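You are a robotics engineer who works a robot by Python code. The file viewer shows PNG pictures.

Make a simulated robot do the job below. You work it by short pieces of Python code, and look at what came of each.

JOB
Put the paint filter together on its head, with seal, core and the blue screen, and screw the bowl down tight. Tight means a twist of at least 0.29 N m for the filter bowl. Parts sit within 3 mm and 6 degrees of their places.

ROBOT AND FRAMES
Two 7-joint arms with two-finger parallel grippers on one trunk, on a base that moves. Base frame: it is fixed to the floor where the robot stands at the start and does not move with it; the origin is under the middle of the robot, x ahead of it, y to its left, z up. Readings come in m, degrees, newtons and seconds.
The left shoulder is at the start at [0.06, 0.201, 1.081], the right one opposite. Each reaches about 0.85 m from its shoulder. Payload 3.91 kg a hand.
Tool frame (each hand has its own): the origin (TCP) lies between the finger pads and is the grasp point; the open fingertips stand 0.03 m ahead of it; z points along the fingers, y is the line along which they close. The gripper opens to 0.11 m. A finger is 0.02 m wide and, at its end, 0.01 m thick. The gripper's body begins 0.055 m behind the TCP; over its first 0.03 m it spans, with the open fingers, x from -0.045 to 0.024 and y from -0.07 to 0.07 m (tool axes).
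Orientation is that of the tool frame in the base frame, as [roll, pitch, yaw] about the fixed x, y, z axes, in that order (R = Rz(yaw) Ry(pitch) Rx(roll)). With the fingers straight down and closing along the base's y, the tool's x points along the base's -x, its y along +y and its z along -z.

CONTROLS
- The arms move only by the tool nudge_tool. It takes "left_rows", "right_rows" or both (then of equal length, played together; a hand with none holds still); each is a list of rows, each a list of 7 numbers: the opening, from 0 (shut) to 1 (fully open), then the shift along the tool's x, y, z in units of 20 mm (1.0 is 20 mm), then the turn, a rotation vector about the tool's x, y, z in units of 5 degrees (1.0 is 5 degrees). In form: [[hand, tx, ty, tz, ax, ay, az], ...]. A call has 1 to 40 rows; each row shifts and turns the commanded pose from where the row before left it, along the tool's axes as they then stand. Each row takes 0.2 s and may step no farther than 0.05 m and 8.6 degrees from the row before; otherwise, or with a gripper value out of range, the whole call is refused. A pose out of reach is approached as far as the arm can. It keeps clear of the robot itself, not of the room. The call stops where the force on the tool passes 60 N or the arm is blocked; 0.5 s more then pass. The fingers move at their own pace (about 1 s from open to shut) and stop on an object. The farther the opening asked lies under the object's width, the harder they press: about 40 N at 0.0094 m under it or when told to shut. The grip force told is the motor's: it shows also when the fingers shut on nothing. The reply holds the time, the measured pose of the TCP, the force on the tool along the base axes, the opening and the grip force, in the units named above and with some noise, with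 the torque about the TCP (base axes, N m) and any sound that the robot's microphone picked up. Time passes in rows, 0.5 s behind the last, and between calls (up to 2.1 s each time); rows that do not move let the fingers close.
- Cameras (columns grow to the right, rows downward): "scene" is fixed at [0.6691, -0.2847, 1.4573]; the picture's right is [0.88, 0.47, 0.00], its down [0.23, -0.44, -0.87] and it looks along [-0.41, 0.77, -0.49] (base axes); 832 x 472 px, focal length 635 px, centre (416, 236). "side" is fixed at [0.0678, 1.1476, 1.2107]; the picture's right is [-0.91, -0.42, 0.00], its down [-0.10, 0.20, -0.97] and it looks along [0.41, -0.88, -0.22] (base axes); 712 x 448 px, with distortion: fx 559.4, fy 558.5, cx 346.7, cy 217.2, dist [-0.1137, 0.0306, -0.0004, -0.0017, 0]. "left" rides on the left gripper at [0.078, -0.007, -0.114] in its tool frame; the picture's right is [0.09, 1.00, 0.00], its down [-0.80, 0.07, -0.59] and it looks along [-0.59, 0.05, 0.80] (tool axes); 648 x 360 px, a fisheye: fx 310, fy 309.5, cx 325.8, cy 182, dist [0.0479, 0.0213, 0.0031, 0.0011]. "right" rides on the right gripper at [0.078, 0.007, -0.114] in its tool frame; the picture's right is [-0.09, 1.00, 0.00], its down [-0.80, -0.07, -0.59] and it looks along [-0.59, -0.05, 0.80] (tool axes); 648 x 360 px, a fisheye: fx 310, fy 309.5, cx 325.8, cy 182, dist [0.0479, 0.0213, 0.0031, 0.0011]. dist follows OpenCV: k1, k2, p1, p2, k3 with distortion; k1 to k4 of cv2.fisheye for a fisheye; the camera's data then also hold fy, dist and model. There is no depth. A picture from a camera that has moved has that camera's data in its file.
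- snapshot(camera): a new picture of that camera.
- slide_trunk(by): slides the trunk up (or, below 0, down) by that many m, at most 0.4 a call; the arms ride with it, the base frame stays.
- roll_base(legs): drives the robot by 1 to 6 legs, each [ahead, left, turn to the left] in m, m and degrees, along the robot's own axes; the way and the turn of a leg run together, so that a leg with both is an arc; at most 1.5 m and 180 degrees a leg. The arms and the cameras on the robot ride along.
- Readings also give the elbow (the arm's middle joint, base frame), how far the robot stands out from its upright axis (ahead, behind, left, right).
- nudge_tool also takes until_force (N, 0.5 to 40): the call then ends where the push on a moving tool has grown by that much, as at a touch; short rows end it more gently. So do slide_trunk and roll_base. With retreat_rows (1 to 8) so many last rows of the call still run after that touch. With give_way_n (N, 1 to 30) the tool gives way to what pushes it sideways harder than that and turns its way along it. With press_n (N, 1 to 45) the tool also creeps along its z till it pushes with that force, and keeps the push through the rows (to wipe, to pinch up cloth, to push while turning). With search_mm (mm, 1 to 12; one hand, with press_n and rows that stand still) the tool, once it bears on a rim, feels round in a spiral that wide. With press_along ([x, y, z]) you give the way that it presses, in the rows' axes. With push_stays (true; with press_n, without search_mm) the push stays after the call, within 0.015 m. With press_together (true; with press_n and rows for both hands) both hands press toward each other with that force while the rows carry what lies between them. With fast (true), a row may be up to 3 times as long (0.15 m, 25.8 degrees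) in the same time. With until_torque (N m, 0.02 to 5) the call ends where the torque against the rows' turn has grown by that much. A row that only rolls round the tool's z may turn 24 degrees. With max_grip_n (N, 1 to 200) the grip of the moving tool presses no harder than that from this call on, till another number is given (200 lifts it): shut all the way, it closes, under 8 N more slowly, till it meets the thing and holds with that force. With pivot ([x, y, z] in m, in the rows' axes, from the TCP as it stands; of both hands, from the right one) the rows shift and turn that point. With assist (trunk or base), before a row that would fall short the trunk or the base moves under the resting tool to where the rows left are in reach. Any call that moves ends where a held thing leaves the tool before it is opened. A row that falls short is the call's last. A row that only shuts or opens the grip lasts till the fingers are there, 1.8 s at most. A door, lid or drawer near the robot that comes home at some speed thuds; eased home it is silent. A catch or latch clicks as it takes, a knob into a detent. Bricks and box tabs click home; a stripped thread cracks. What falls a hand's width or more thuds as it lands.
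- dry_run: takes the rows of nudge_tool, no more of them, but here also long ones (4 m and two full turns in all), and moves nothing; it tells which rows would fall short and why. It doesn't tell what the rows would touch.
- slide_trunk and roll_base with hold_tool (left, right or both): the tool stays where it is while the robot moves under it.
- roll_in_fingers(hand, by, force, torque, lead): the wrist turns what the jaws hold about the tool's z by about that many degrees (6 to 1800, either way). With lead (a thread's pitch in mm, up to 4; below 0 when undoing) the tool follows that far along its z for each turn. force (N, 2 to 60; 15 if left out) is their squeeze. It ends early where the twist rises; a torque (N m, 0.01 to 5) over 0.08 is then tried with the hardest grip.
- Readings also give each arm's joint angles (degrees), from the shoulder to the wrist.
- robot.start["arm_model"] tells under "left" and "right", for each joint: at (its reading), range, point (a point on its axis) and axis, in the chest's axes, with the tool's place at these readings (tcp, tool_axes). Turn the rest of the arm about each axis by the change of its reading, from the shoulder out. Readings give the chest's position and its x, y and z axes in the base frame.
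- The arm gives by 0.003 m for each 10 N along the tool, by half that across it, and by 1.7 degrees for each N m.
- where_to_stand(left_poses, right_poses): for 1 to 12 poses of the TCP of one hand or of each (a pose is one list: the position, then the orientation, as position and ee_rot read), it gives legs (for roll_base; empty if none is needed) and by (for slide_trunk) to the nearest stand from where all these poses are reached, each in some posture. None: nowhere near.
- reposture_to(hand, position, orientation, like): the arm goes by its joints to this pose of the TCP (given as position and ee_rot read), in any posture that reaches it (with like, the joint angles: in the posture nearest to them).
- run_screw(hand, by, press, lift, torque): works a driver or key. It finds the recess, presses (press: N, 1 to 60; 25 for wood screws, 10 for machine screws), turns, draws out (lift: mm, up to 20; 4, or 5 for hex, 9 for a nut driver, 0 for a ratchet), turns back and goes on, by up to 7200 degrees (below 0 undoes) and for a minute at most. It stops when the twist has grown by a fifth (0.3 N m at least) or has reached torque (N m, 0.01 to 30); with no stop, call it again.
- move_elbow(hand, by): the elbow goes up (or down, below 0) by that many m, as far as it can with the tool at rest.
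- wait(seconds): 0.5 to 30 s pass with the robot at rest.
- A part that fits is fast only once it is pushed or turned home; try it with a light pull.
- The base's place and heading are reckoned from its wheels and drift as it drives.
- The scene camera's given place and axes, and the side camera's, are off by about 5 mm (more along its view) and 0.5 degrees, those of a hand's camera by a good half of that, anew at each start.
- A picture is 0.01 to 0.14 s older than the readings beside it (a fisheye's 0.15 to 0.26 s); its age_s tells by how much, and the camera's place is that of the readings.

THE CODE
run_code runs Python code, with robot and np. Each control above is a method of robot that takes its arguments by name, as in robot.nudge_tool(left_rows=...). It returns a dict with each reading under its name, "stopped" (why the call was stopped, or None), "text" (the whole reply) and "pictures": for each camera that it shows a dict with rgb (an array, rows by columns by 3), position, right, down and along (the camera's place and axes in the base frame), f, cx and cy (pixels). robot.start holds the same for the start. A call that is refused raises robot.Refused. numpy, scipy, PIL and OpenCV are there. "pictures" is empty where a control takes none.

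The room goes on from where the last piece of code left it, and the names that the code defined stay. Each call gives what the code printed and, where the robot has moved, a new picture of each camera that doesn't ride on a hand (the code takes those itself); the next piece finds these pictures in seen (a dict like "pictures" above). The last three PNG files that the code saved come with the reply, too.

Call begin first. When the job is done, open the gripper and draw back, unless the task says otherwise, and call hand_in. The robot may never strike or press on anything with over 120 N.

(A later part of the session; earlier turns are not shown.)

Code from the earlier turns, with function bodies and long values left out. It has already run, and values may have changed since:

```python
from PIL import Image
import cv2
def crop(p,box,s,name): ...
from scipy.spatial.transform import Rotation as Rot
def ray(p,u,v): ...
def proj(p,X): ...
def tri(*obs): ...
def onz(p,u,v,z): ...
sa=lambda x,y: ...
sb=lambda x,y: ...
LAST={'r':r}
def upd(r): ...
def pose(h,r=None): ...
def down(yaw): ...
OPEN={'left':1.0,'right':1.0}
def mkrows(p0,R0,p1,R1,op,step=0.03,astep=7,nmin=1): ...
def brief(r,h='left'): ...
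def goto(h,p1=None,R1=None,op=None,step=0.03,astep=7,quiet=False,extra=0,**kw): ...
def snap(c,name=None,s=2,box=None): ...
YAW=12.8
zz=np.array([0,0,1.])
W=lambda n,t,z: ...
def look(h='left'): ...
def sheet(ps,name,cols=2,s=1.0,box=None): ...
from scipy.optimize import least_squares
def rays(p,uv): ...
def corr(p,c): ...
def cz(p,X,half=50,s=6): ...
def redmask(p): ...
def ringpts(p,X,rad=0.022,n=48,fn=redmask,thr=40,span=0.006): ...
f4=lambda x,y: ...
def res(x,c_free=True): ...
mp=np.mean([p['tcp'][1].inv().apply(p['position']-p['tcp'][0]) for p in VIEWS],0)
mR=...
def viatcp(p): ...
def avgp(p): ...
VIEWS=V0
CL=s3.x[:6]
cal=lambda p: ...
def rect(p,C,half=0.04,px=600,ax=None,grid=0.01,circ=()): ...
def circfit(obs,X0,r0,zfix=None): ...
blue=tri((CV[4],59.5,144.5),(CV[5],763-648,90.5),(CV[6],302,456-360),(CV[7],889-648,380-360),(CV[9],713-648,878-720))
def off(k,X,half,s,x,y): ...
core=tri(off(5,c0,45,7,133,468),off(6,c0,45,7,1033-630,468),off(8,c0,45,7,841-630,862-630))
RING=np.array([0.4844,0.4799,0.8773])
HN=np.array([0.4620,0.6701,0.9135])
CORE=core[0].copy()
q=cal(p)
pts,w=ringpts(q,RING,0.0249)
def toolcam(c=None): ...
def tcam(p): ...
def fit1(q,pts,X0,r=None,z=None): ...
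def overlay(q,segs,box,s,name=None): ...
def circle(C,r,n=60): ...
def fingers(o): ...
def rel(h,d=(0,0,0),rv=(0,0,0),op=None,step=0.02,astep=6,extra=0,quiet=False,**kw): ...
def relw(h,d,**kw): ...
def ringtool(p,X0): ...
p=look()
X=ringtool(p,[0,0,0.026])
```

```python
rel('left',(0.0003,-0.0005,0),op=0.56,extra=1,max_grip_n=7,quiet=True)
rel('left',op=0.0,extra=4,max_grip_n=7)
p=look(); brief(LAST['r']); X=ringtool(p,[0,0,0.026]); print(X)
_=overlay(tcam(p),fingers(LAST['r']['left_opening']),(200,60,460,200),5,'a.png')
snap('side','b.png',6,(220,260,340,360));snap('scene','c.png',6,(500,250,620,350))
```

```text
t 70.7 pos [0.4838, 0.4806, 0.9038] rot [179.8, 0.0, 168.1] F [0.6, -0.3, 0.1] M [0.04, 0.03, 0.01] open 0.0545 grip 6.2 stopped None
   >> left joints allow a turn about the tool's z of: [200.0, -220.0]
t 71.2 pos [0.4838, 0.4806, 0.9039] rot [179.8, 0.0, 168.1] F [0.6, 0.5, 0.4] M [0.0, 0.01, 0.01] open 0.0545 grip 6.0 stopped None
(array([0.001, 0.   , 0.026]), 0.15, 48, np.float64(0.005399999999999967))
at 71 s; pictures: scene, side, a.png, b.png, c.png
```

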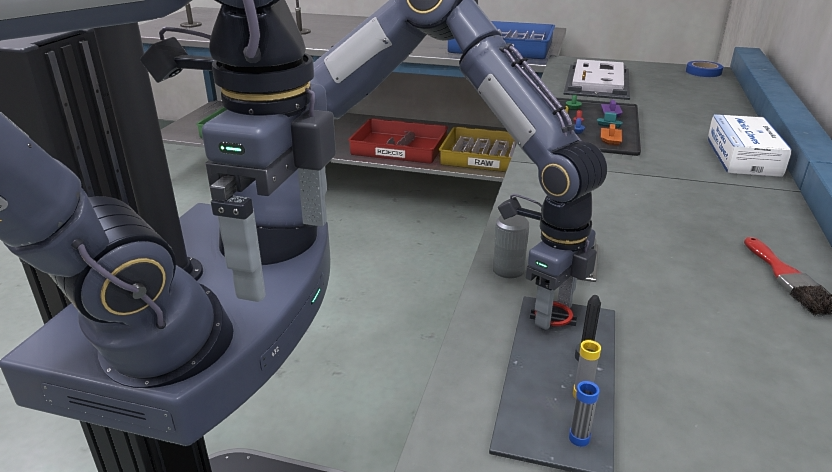

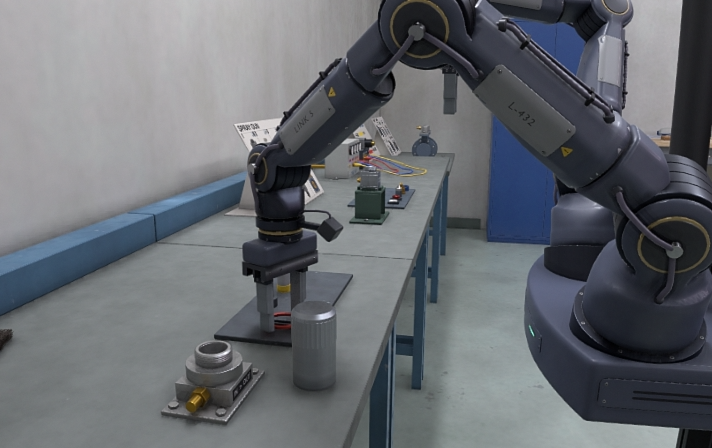

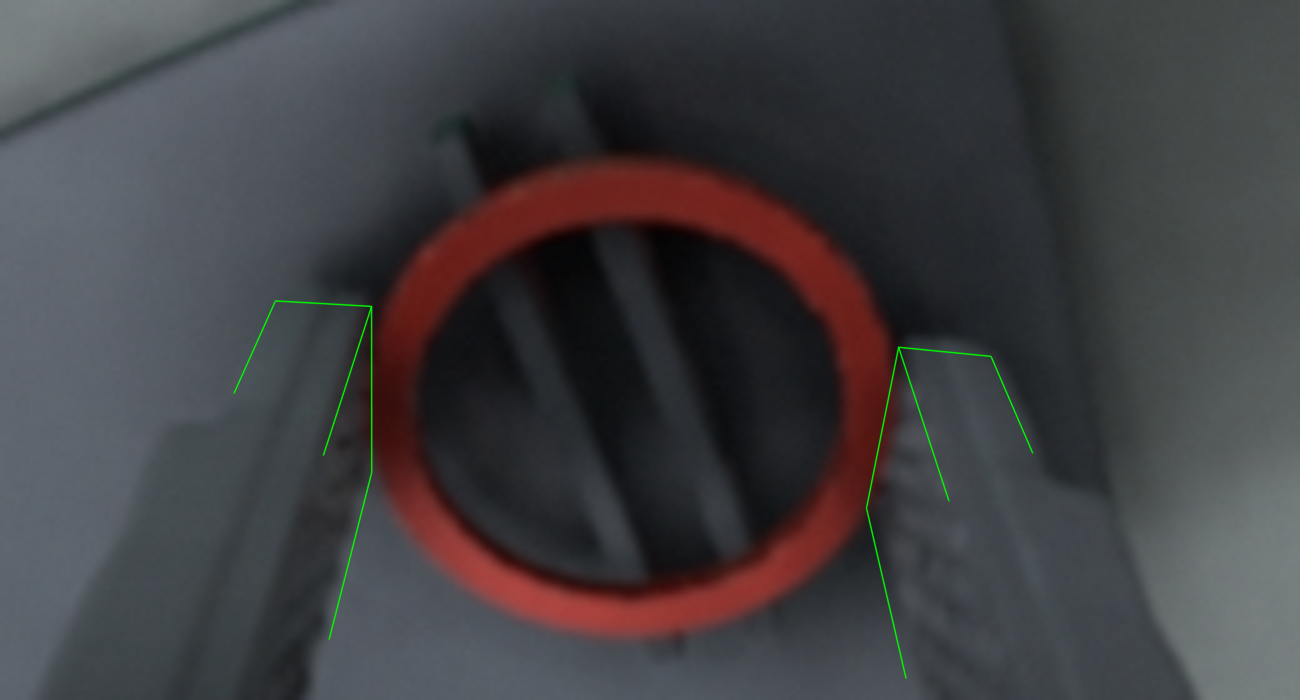

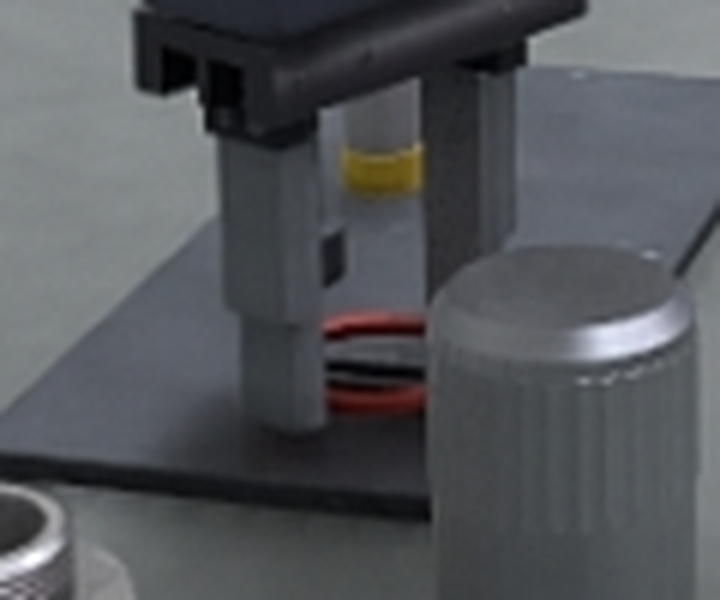

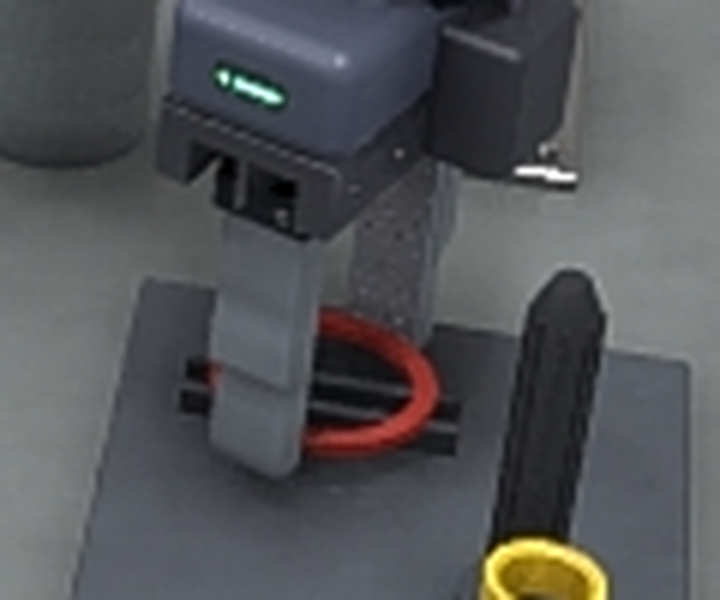

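```python
rel('left',(0,0,-0.02),step=0.005,max_grip_n=10)
p=look(); print(ringtool(p,[0,0,0.026]))
goto('left',[0.4838,0.4806,1.0],step=0.015,quiet=True)
goto('left',[*HN[:2],1.0],down(YAW),step=0.015,astep=3,quiet=True)
goto('left',[*HN[:2],0.96],down(YAW),step=0.01)
p=look(); X=ringtool(p,[0,0,0.026]); print(X)
q=cal(p)
_=overlay(q,[circle(HN,0.017),circle(HN,0.021)],(230,50,430,200),6,'a.png')
snap('side','b.png',6,(150,280,280,410));snap('scene','c.png',6,(520,170,640,290))
```

```text
t 72.2 pos [0.4839, 0.4812, 0.9239] rot [179.8, 0.1, 168.1] F [-0.8, 0.3, 0.3] M [-0.04, 0.02, 0.01] open 0.0545 grip 6.0 stopped None
   >> left joints allow a turn about the tool's z of: [200.0, -220.0]
(array([ 0.0012, -0.0001,  0.0261]), 0.17, 48, np.float64(0.005399999999999967))
t 78.6 pos [0.4636, 0.6693, 0.9606] rot [-179.9, -0.1, -167.2] F [0.5, 0.1, -0.2] M [0.0, 0.01, 0.03] open 0.0545 grip 6.8 stopped None
   >> left joints allow a turn about the tool's z of: [190.0, -210.0]
(array([0.0009, 0.    , 0.0267]), 0.15, 48, np.float64(0.005499999999999967))
at 79 s; pictures: scene, side, a.png, b.png, c.png
```

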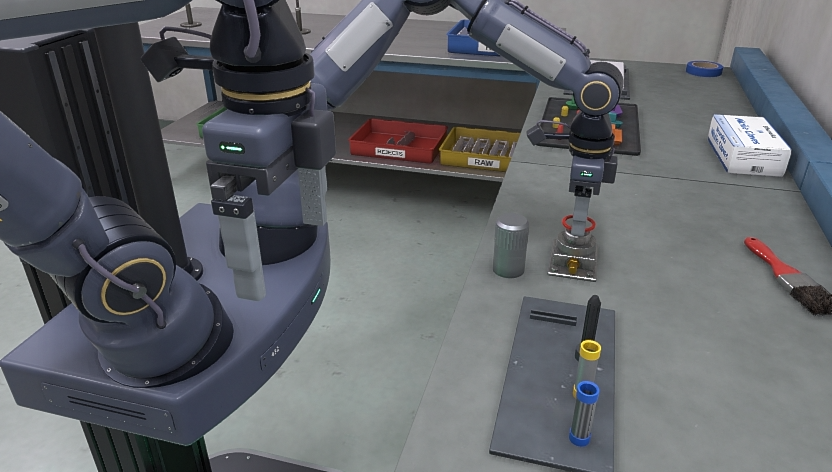

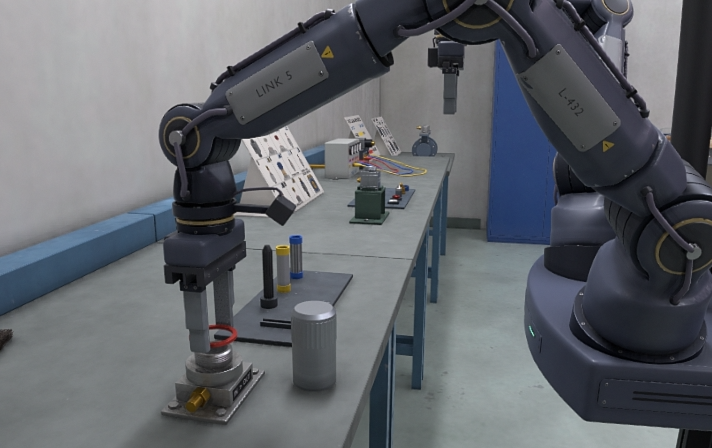

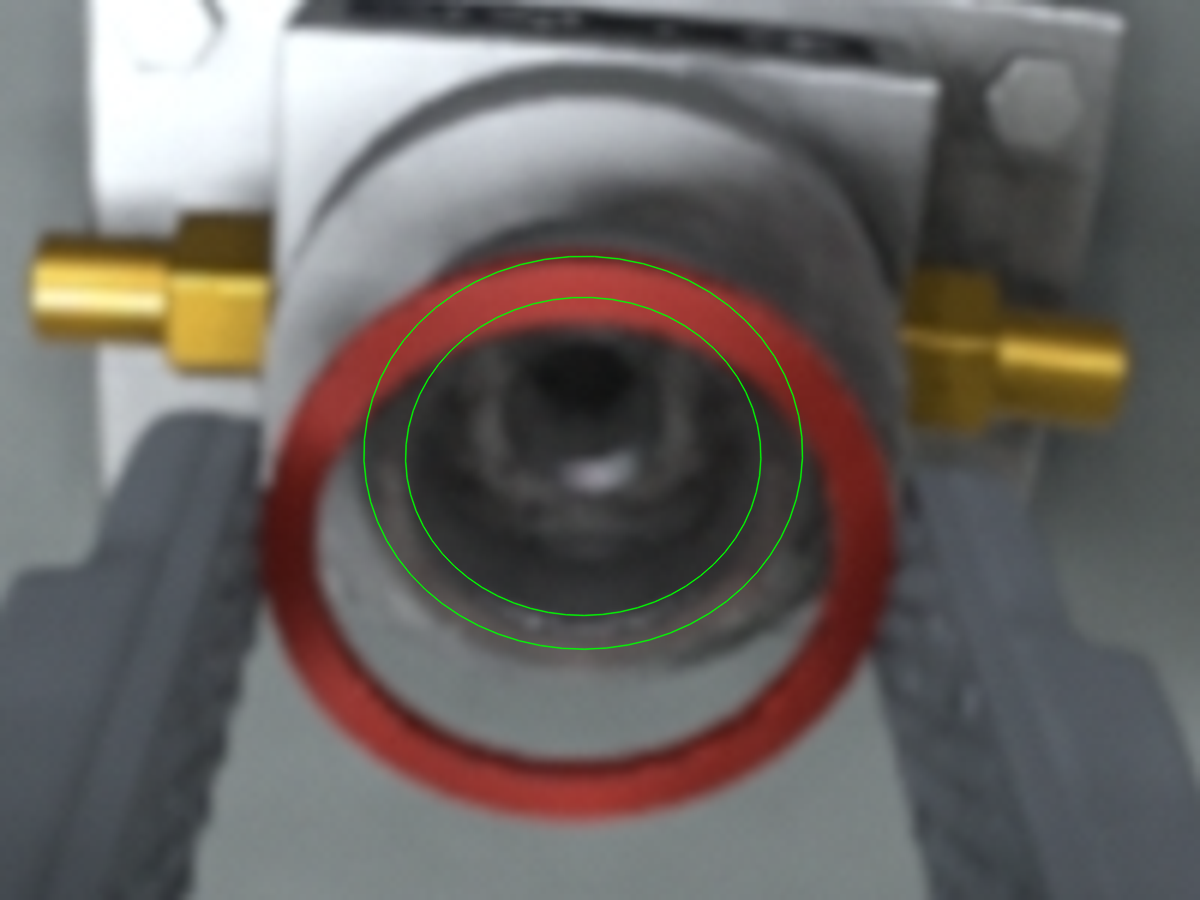

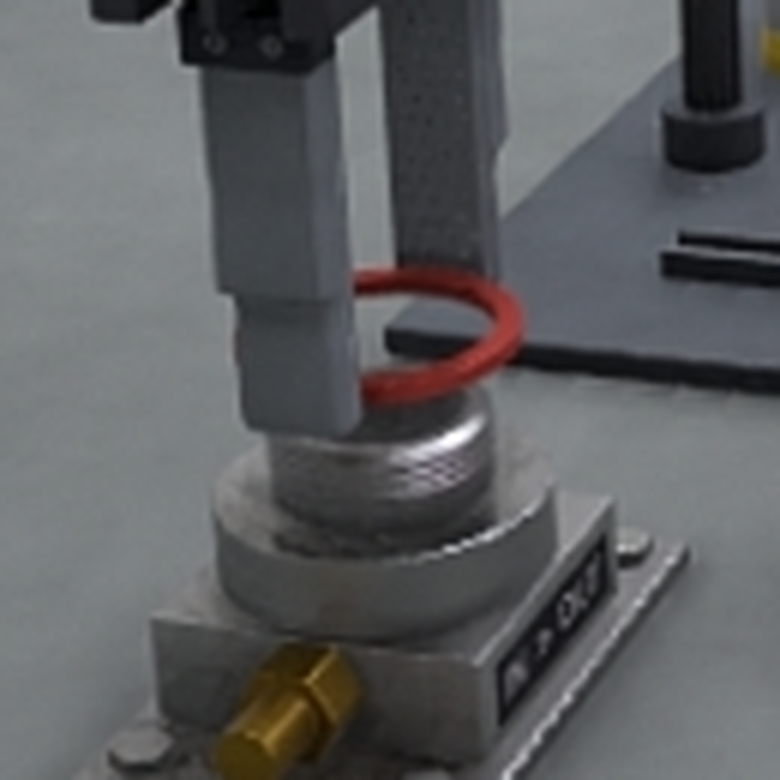

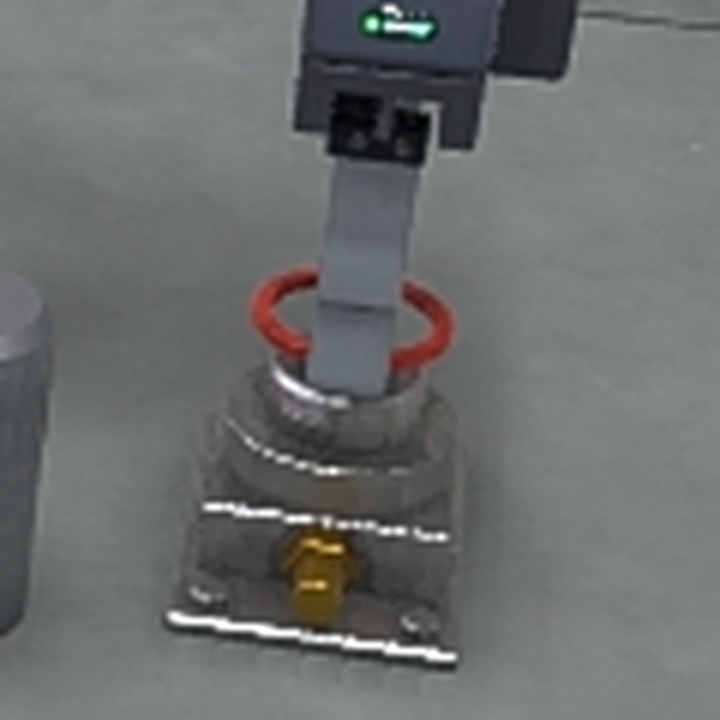

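```python
def intool(p,X):
    q=cal(p); t=toolcam()
    Mq=np.stack([q['right'],q['down'],q['along']],1); Mt=np.stack([t['right'],t['down'],t['along']],1)
    return t['position']+Mt@(Mq.T@(np.array(X)-q['position']))
Nt=intool(p,HN); print(Nt, X[0])
d=Nt-X[0]; rel('left',(d[0],d[1],d[2]-0.004),step=0.004,until_force=2.5)
p=look(); X=ringtool(p,[0,0,0.026]); Nt=intool(p,HN); print(X,Nt)
q=cal(p)
im1=overlay(q,[circle(HN,0.017),circle(HN,0.021)],(250,70,410,200),5)
Image.fromarray(np.clip(255*(im1/255.)**0.7,0,255).astype(np.uint8)).save('a.png')
snap('side','b.png',8,(170,300,260,390));snap('scene','c.png',8,(535,195,620,280))
```

```text
[0.0004 0.0008 0.0469] [0.0009 0.     0.0267]
t 80.5 pos [0.4634, 0.6707, 0.9436] rot [-179.9, 0.0, -167.2] F [0.0, -0.6, -0.4] M [0.0, 0.02, 0.01] open 0.0545 grip 5.6 stopped None
   >> left joints allow a turn about the tool's z of: [190.0, -210.0]
(array([0.0011, 0.    , 0.0263]), 0.18, 48, np.float64(0.0051999999999999685)) [ 0.0012 -0.0009  0.0304]
at 81 s; pictures: scene, side, a.png, b.png, c.png
```

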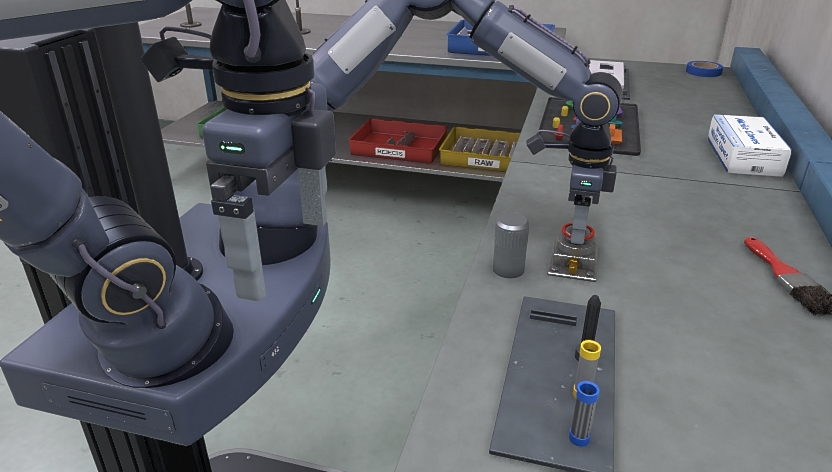

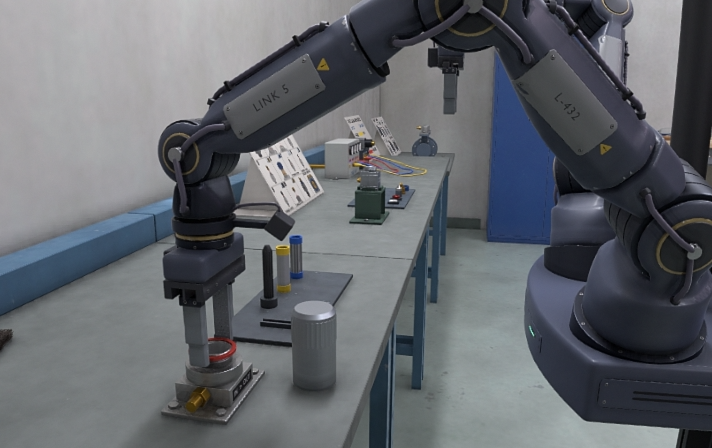

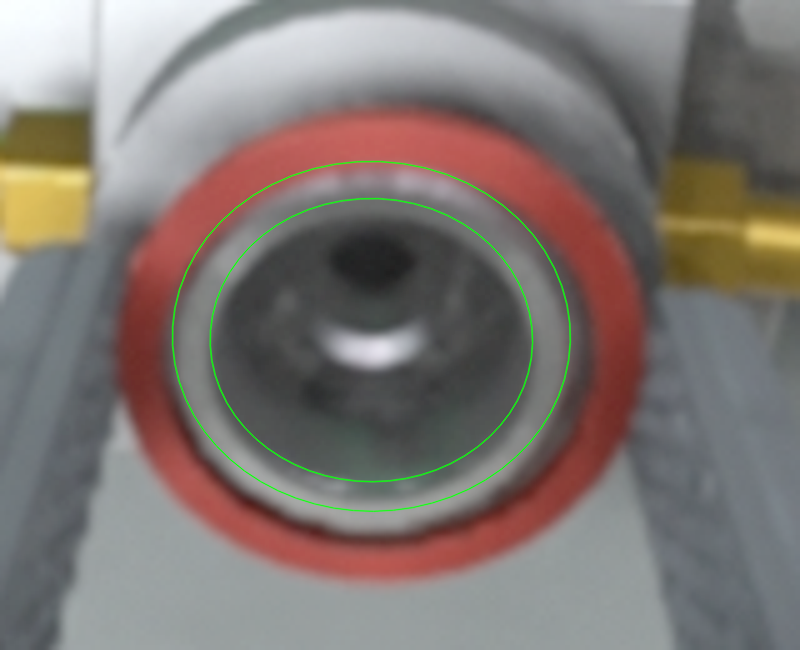

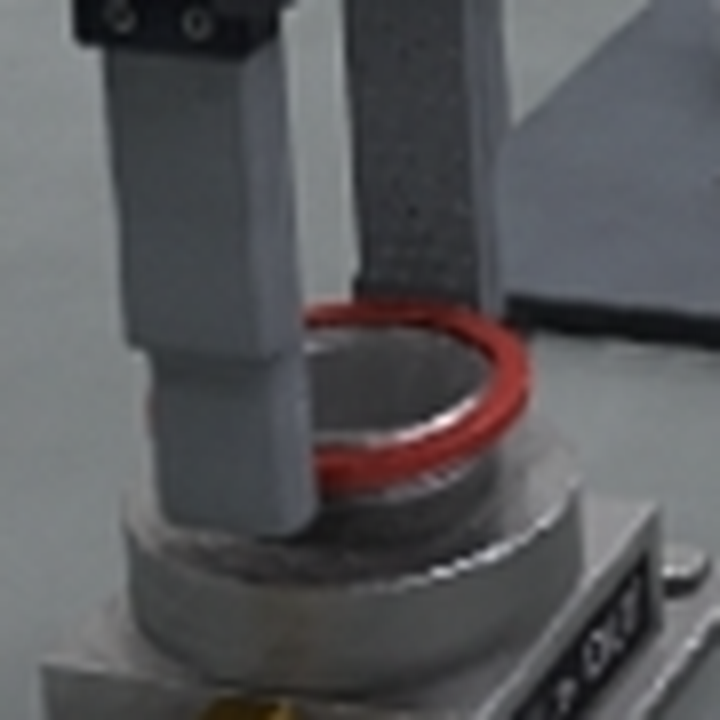

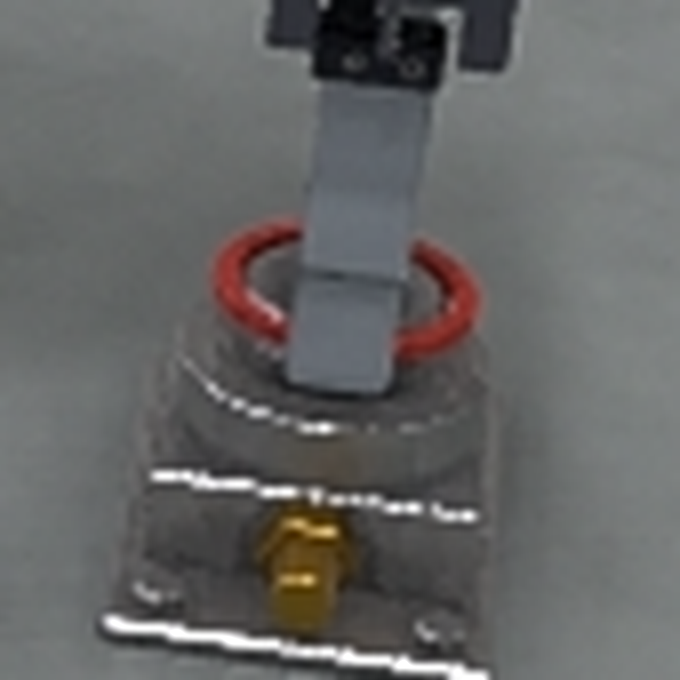

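```python
rel('left',(0,-0.0006,0.0),quiet=True)
rel('left',(0,0,0.018),step=0.0015,until_force=2.5)
p=look(); brief(LAST['r']); X=ringtool(p,[0,0,0.026]); Nt=intool(p,HN); print(X,Nt)
im1=overlay(cal(p),[],(250,70,410,200),5)
Image.fromarray(np.clip(255*(im1/255.)**0.7,0,255).astype(np.uint8)).save('a.png')
snap('side','b.png',8,(170,300,260,390));_=snap('scene','c.png',8,(535,195,620,280))
```

```text
t 83.8 pos [0.464, 0.6704, 0.9344] rot [-179.9, 0.0, -167.2] F [0.7, -1.0, -0.5] M [-0.01, 0.03, 0.05] open 0.0545 grip 6.5 stopped stopped in row 10 (left hand): the force on the tool changed by as much as was asked; the commanded pose now lies on the row's line, as far along as the tool got
   >> left joints allow a turn about the tool's z of: [190.0, -210.0]
   >> stopped in row 10 (left hand): the force on the tool changed by as much as was asked; the commanded pose now lies on the row's line, as far along as the tool got
t 84.3 pos [0.464, 0.6704, 0.9345] rot [-179.9, 0.0, -167.2] F [-0.1, -0.4, 0.1] M [0.0, -0.03, 0.0] open 0.0545 grip 6.0 stopped None
(array([ 0.0021, -0.0001,  0.0238]), 0.25, 29, np.float64(0.00499999999999997)) [0.001  0.0003 0.0212]
at 84 s; pictures: scene, side, a.png, b.png, c.png
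```

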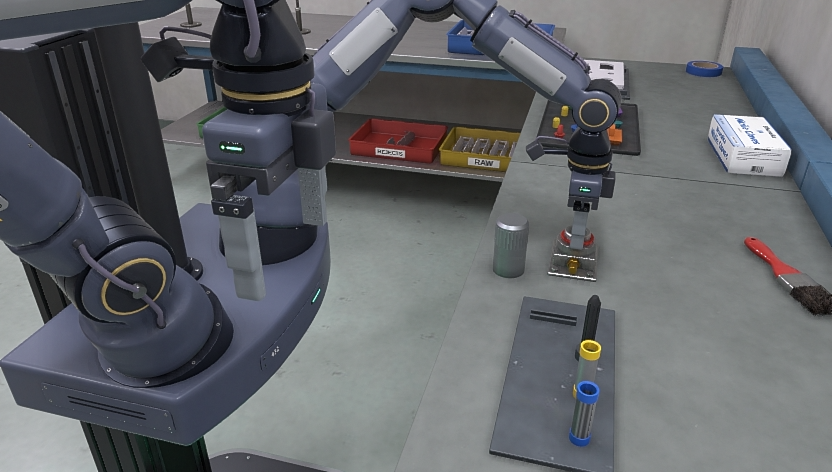

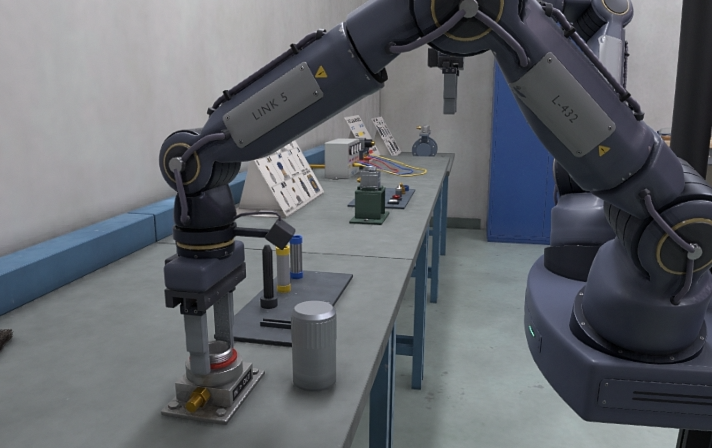

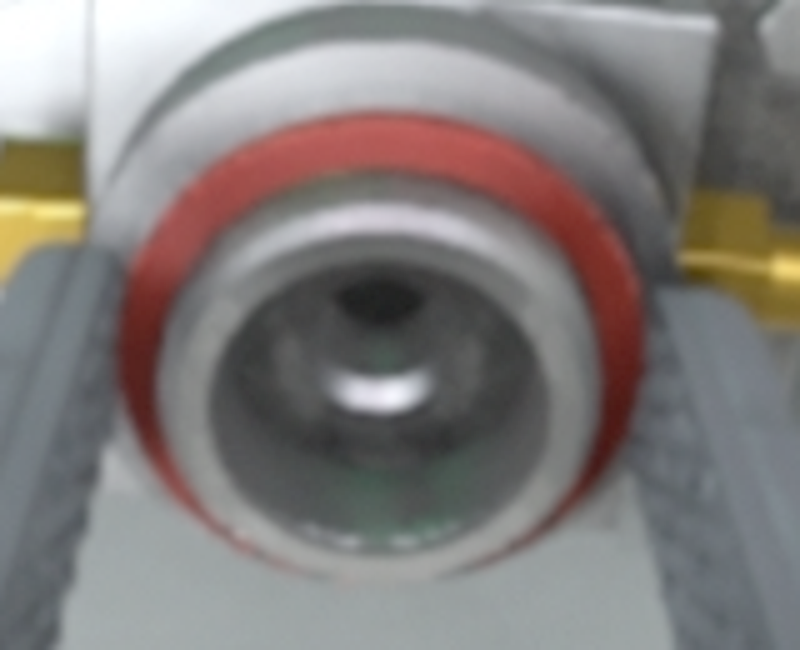

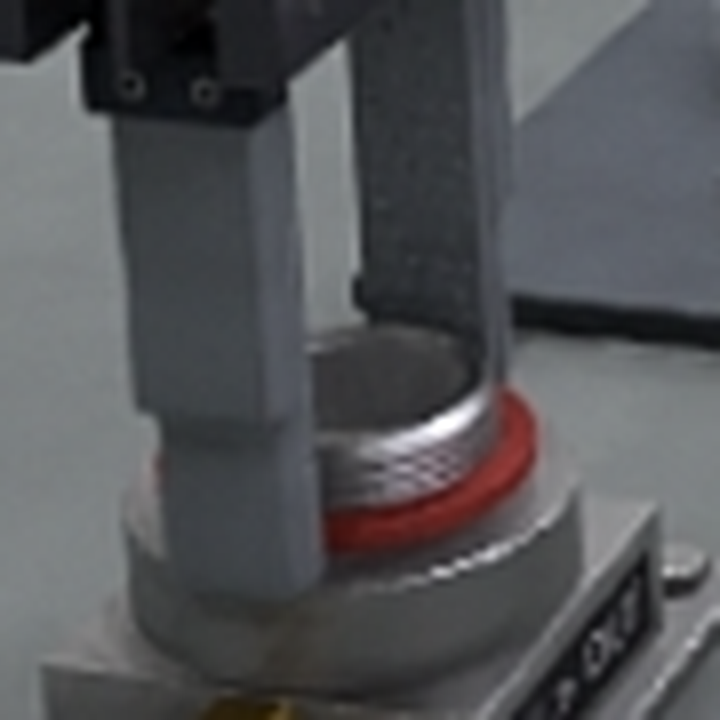

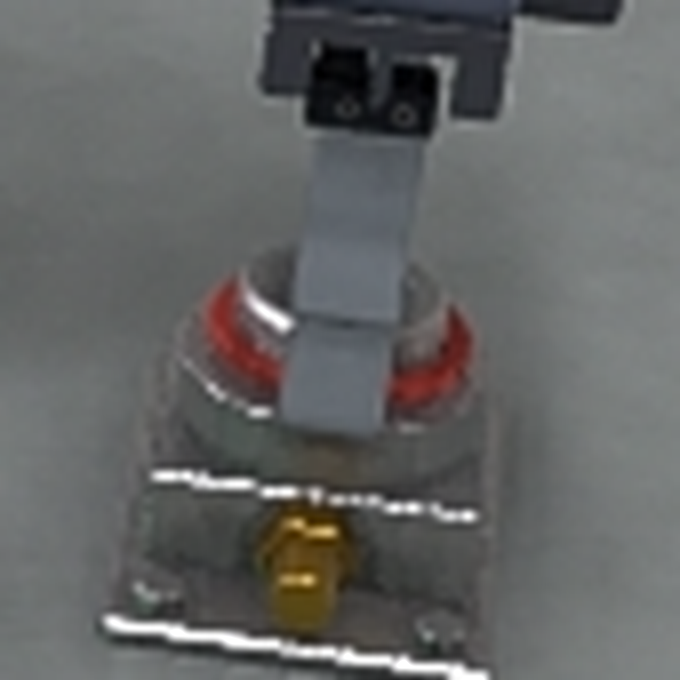

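```python
rel('left',(0,0,-0.0005),op=0.62,extra=3)
rel('left',(0,0,-0.035),step=0.007)
pH=look(); q=cal(pH)
pts,w=ringpts(q,np.array([*HN[:2],0.9065]),0.0249); print(len(pts),fit1(q,pts,HN,z=0.9065))
crop(pH,(230,40,430,200),5,'a.png')
snap('side','b.png',8,(170,300,260,390));_=snap('scene','c.png',8,(535,195,620,280))
```

```text
t 85.7 pos [0.4618, 0.6704, 0.9344] rot [-179.9, -0.1, -167.2] F [1.1, -0.2, -0.2] M [-0.01, 0.03, 0.02] open 0.0685 grip 0.1 stopped None
   >> left joints allow a turn about the tool's z of: [190.0, -210.0]
t 87.1 pos [0.4613, 0.6696, 0.9698] rot [-179.9, 0.0, -167.2] F [-0.3, -0.6, 0.3] M [0.0, 0.02, 0.03] open 0.0685 grip 0.1 stopped None
   >> left joints allow a turn about the tool's z of: [190.0, -210.0]
32 (array([0.4619, 0.6706, 0.0253]), 0.22)
at 88 s; pictures: scene, side, a.png, b.png, c.png
```

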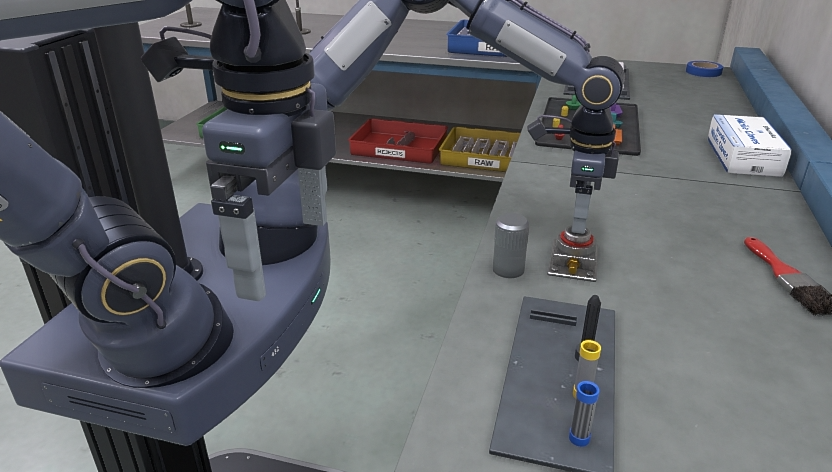

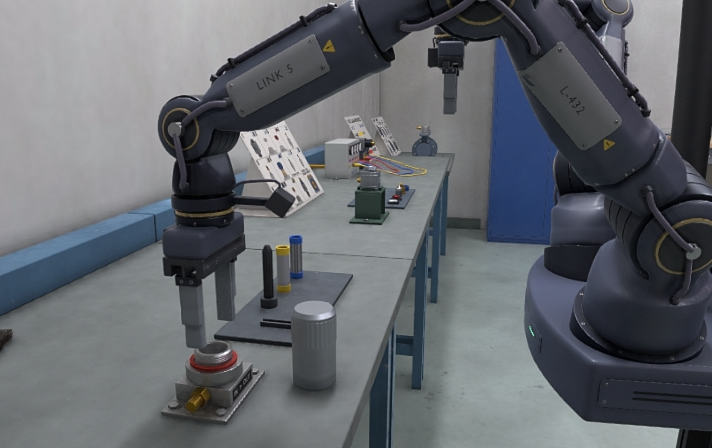

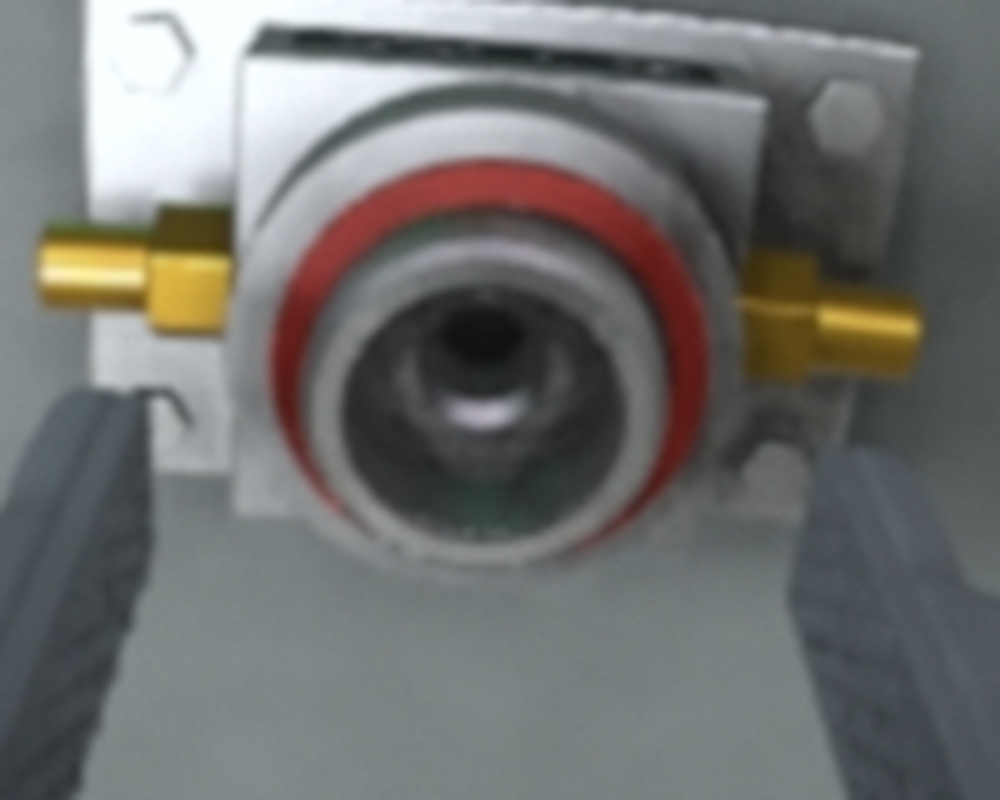

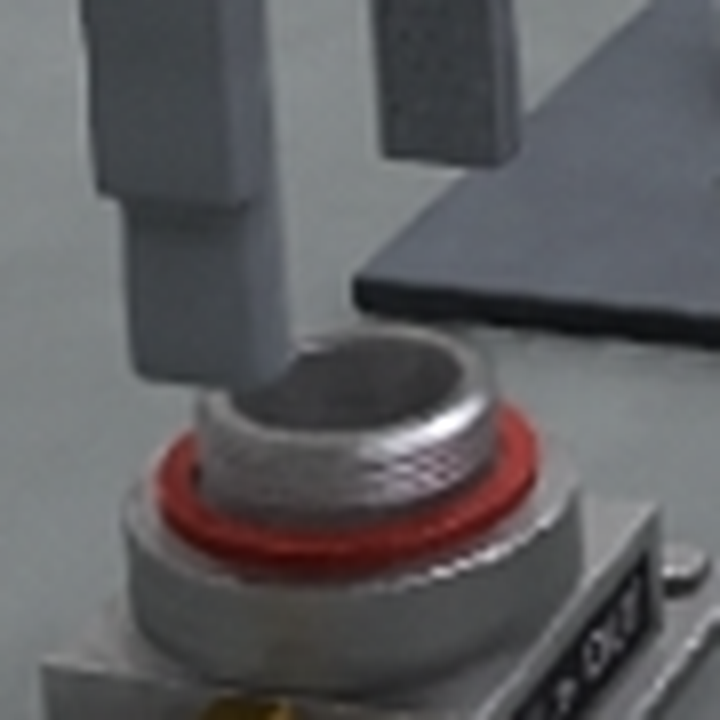

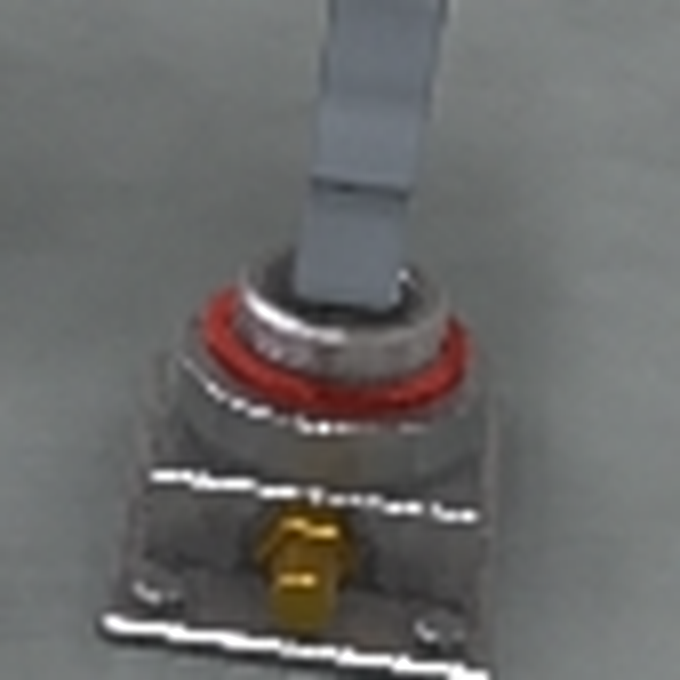

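```python
HN=np.array([0.4620,0.6703,0.9185])
goto('left',[*HN[:2],1.03],down(YAW),op=0.4,quiet=True)
goto('left',[*CORE[:2],1.03],down(YAW),quiet=True)
goto('left',[*CORE[:2],1.005],down(YAW),step=0.01)
p=look(); q=cal(p); print(intool(p,CORE))
im1=overlay(q,[circle(CORE,0.004),circle([*CORE[:2],0.958],0.008),circle([*CORE[:2],0.88],0.008),circle([*CORE[:2],0.88],0.013)],(250,40,410,180),6)
Image.fromarray(np.clip(255*(im1/255.)**0.6,0,255).astype(np.uint8)).save('a.png')
snap('side','b.png',6,(220,190,340,330))
```

```text
t 92.3 pos [0.5496, 0.4166, 1.0061] rot [-179.7, 0.0, -167.3] F [0.2, 0.6, 0.6] M [0.01, 0.0, 0.01] open 0.0444 grip 0.0 stopped None
   >> left joints allow a turn about the tool's z of: [210.0, -170.0]
[0.0001 0.0013 0.0387]
at 93 s; pictures: scene, side, a.png, b.png
```

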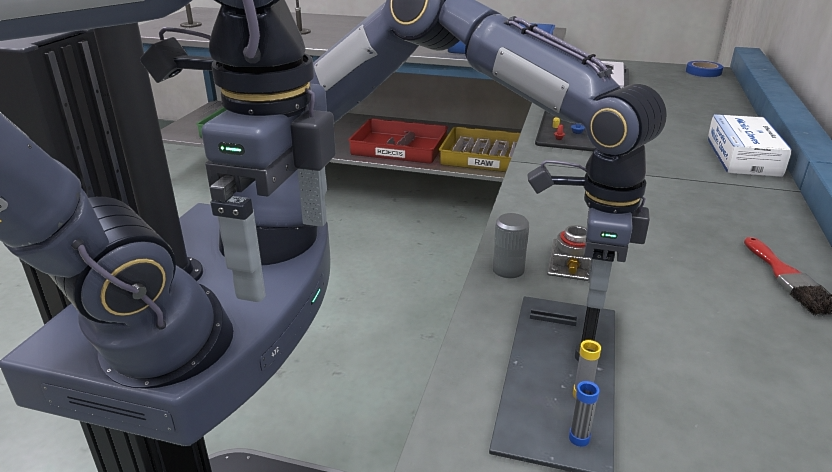

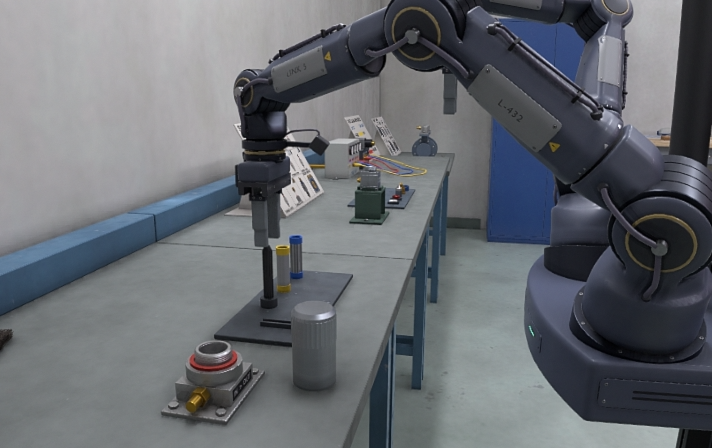

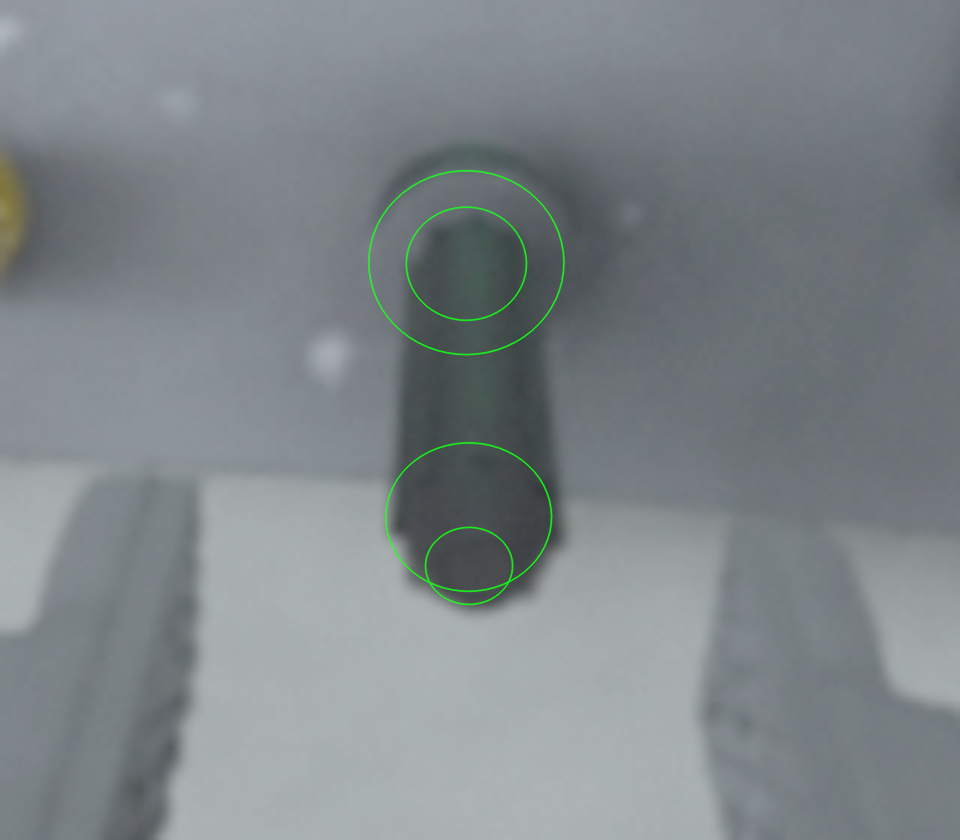

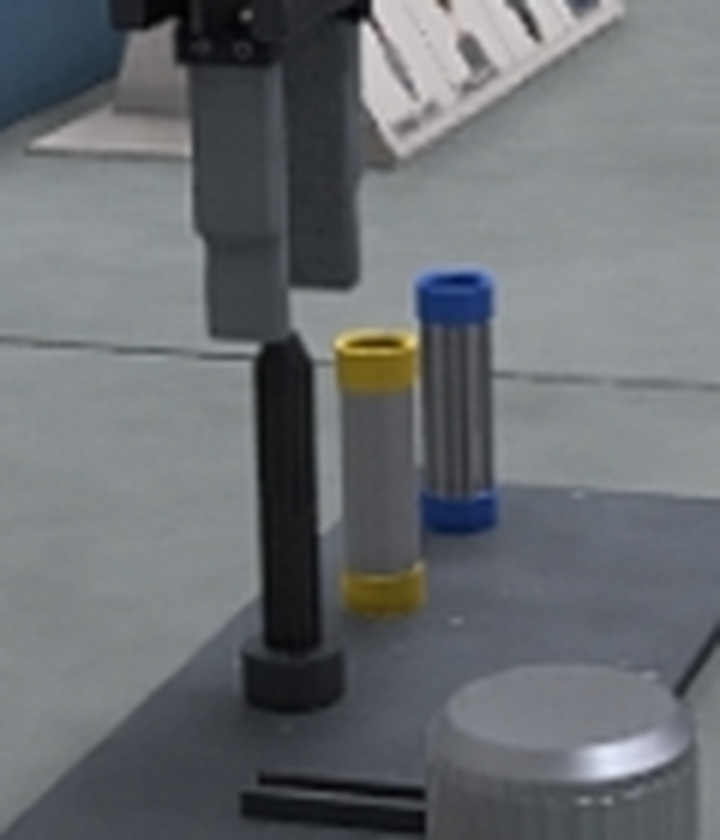

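```python
relw('left',(0,0,0),quiet=True)
T,R=pose('left')
goto('left',T+R.apply([0,0.0017,0])-0.052*zz,down(YAW),op=0.3,step=0.01,until_force=3)
p=look(); q=tcam(p)
segs=[circle([0,0,z],0.008) for z in (0.0,0.03,0.074)]+fingers(LAST['r']['left_opening'])
im1=overlay(q,segs,(250,50,410,210),6)
Image.fromarray(np.clip(255*(im1/255.)**0.6,0,255).astype(np.uint8)).save('a.png')
snap('side','b.png',6,(220,200,340,330));_=snap('scene','c.png',6,(540,260,660,380))
```

```text
t 96.2 pos [0.55, 0.4182, 0.9548] rot [179.8, 0.1, -167.1] F [-0.3, -0.3, 0.0] M [0.02, -0.01, 0.04] open 0.0384 grip 0.1 stopped None
   >> left joints allow a turn about the tool's z of: [220.0, -170.0]
at 97 s; pictures: scene, side, a.png, b.png, c.png
```

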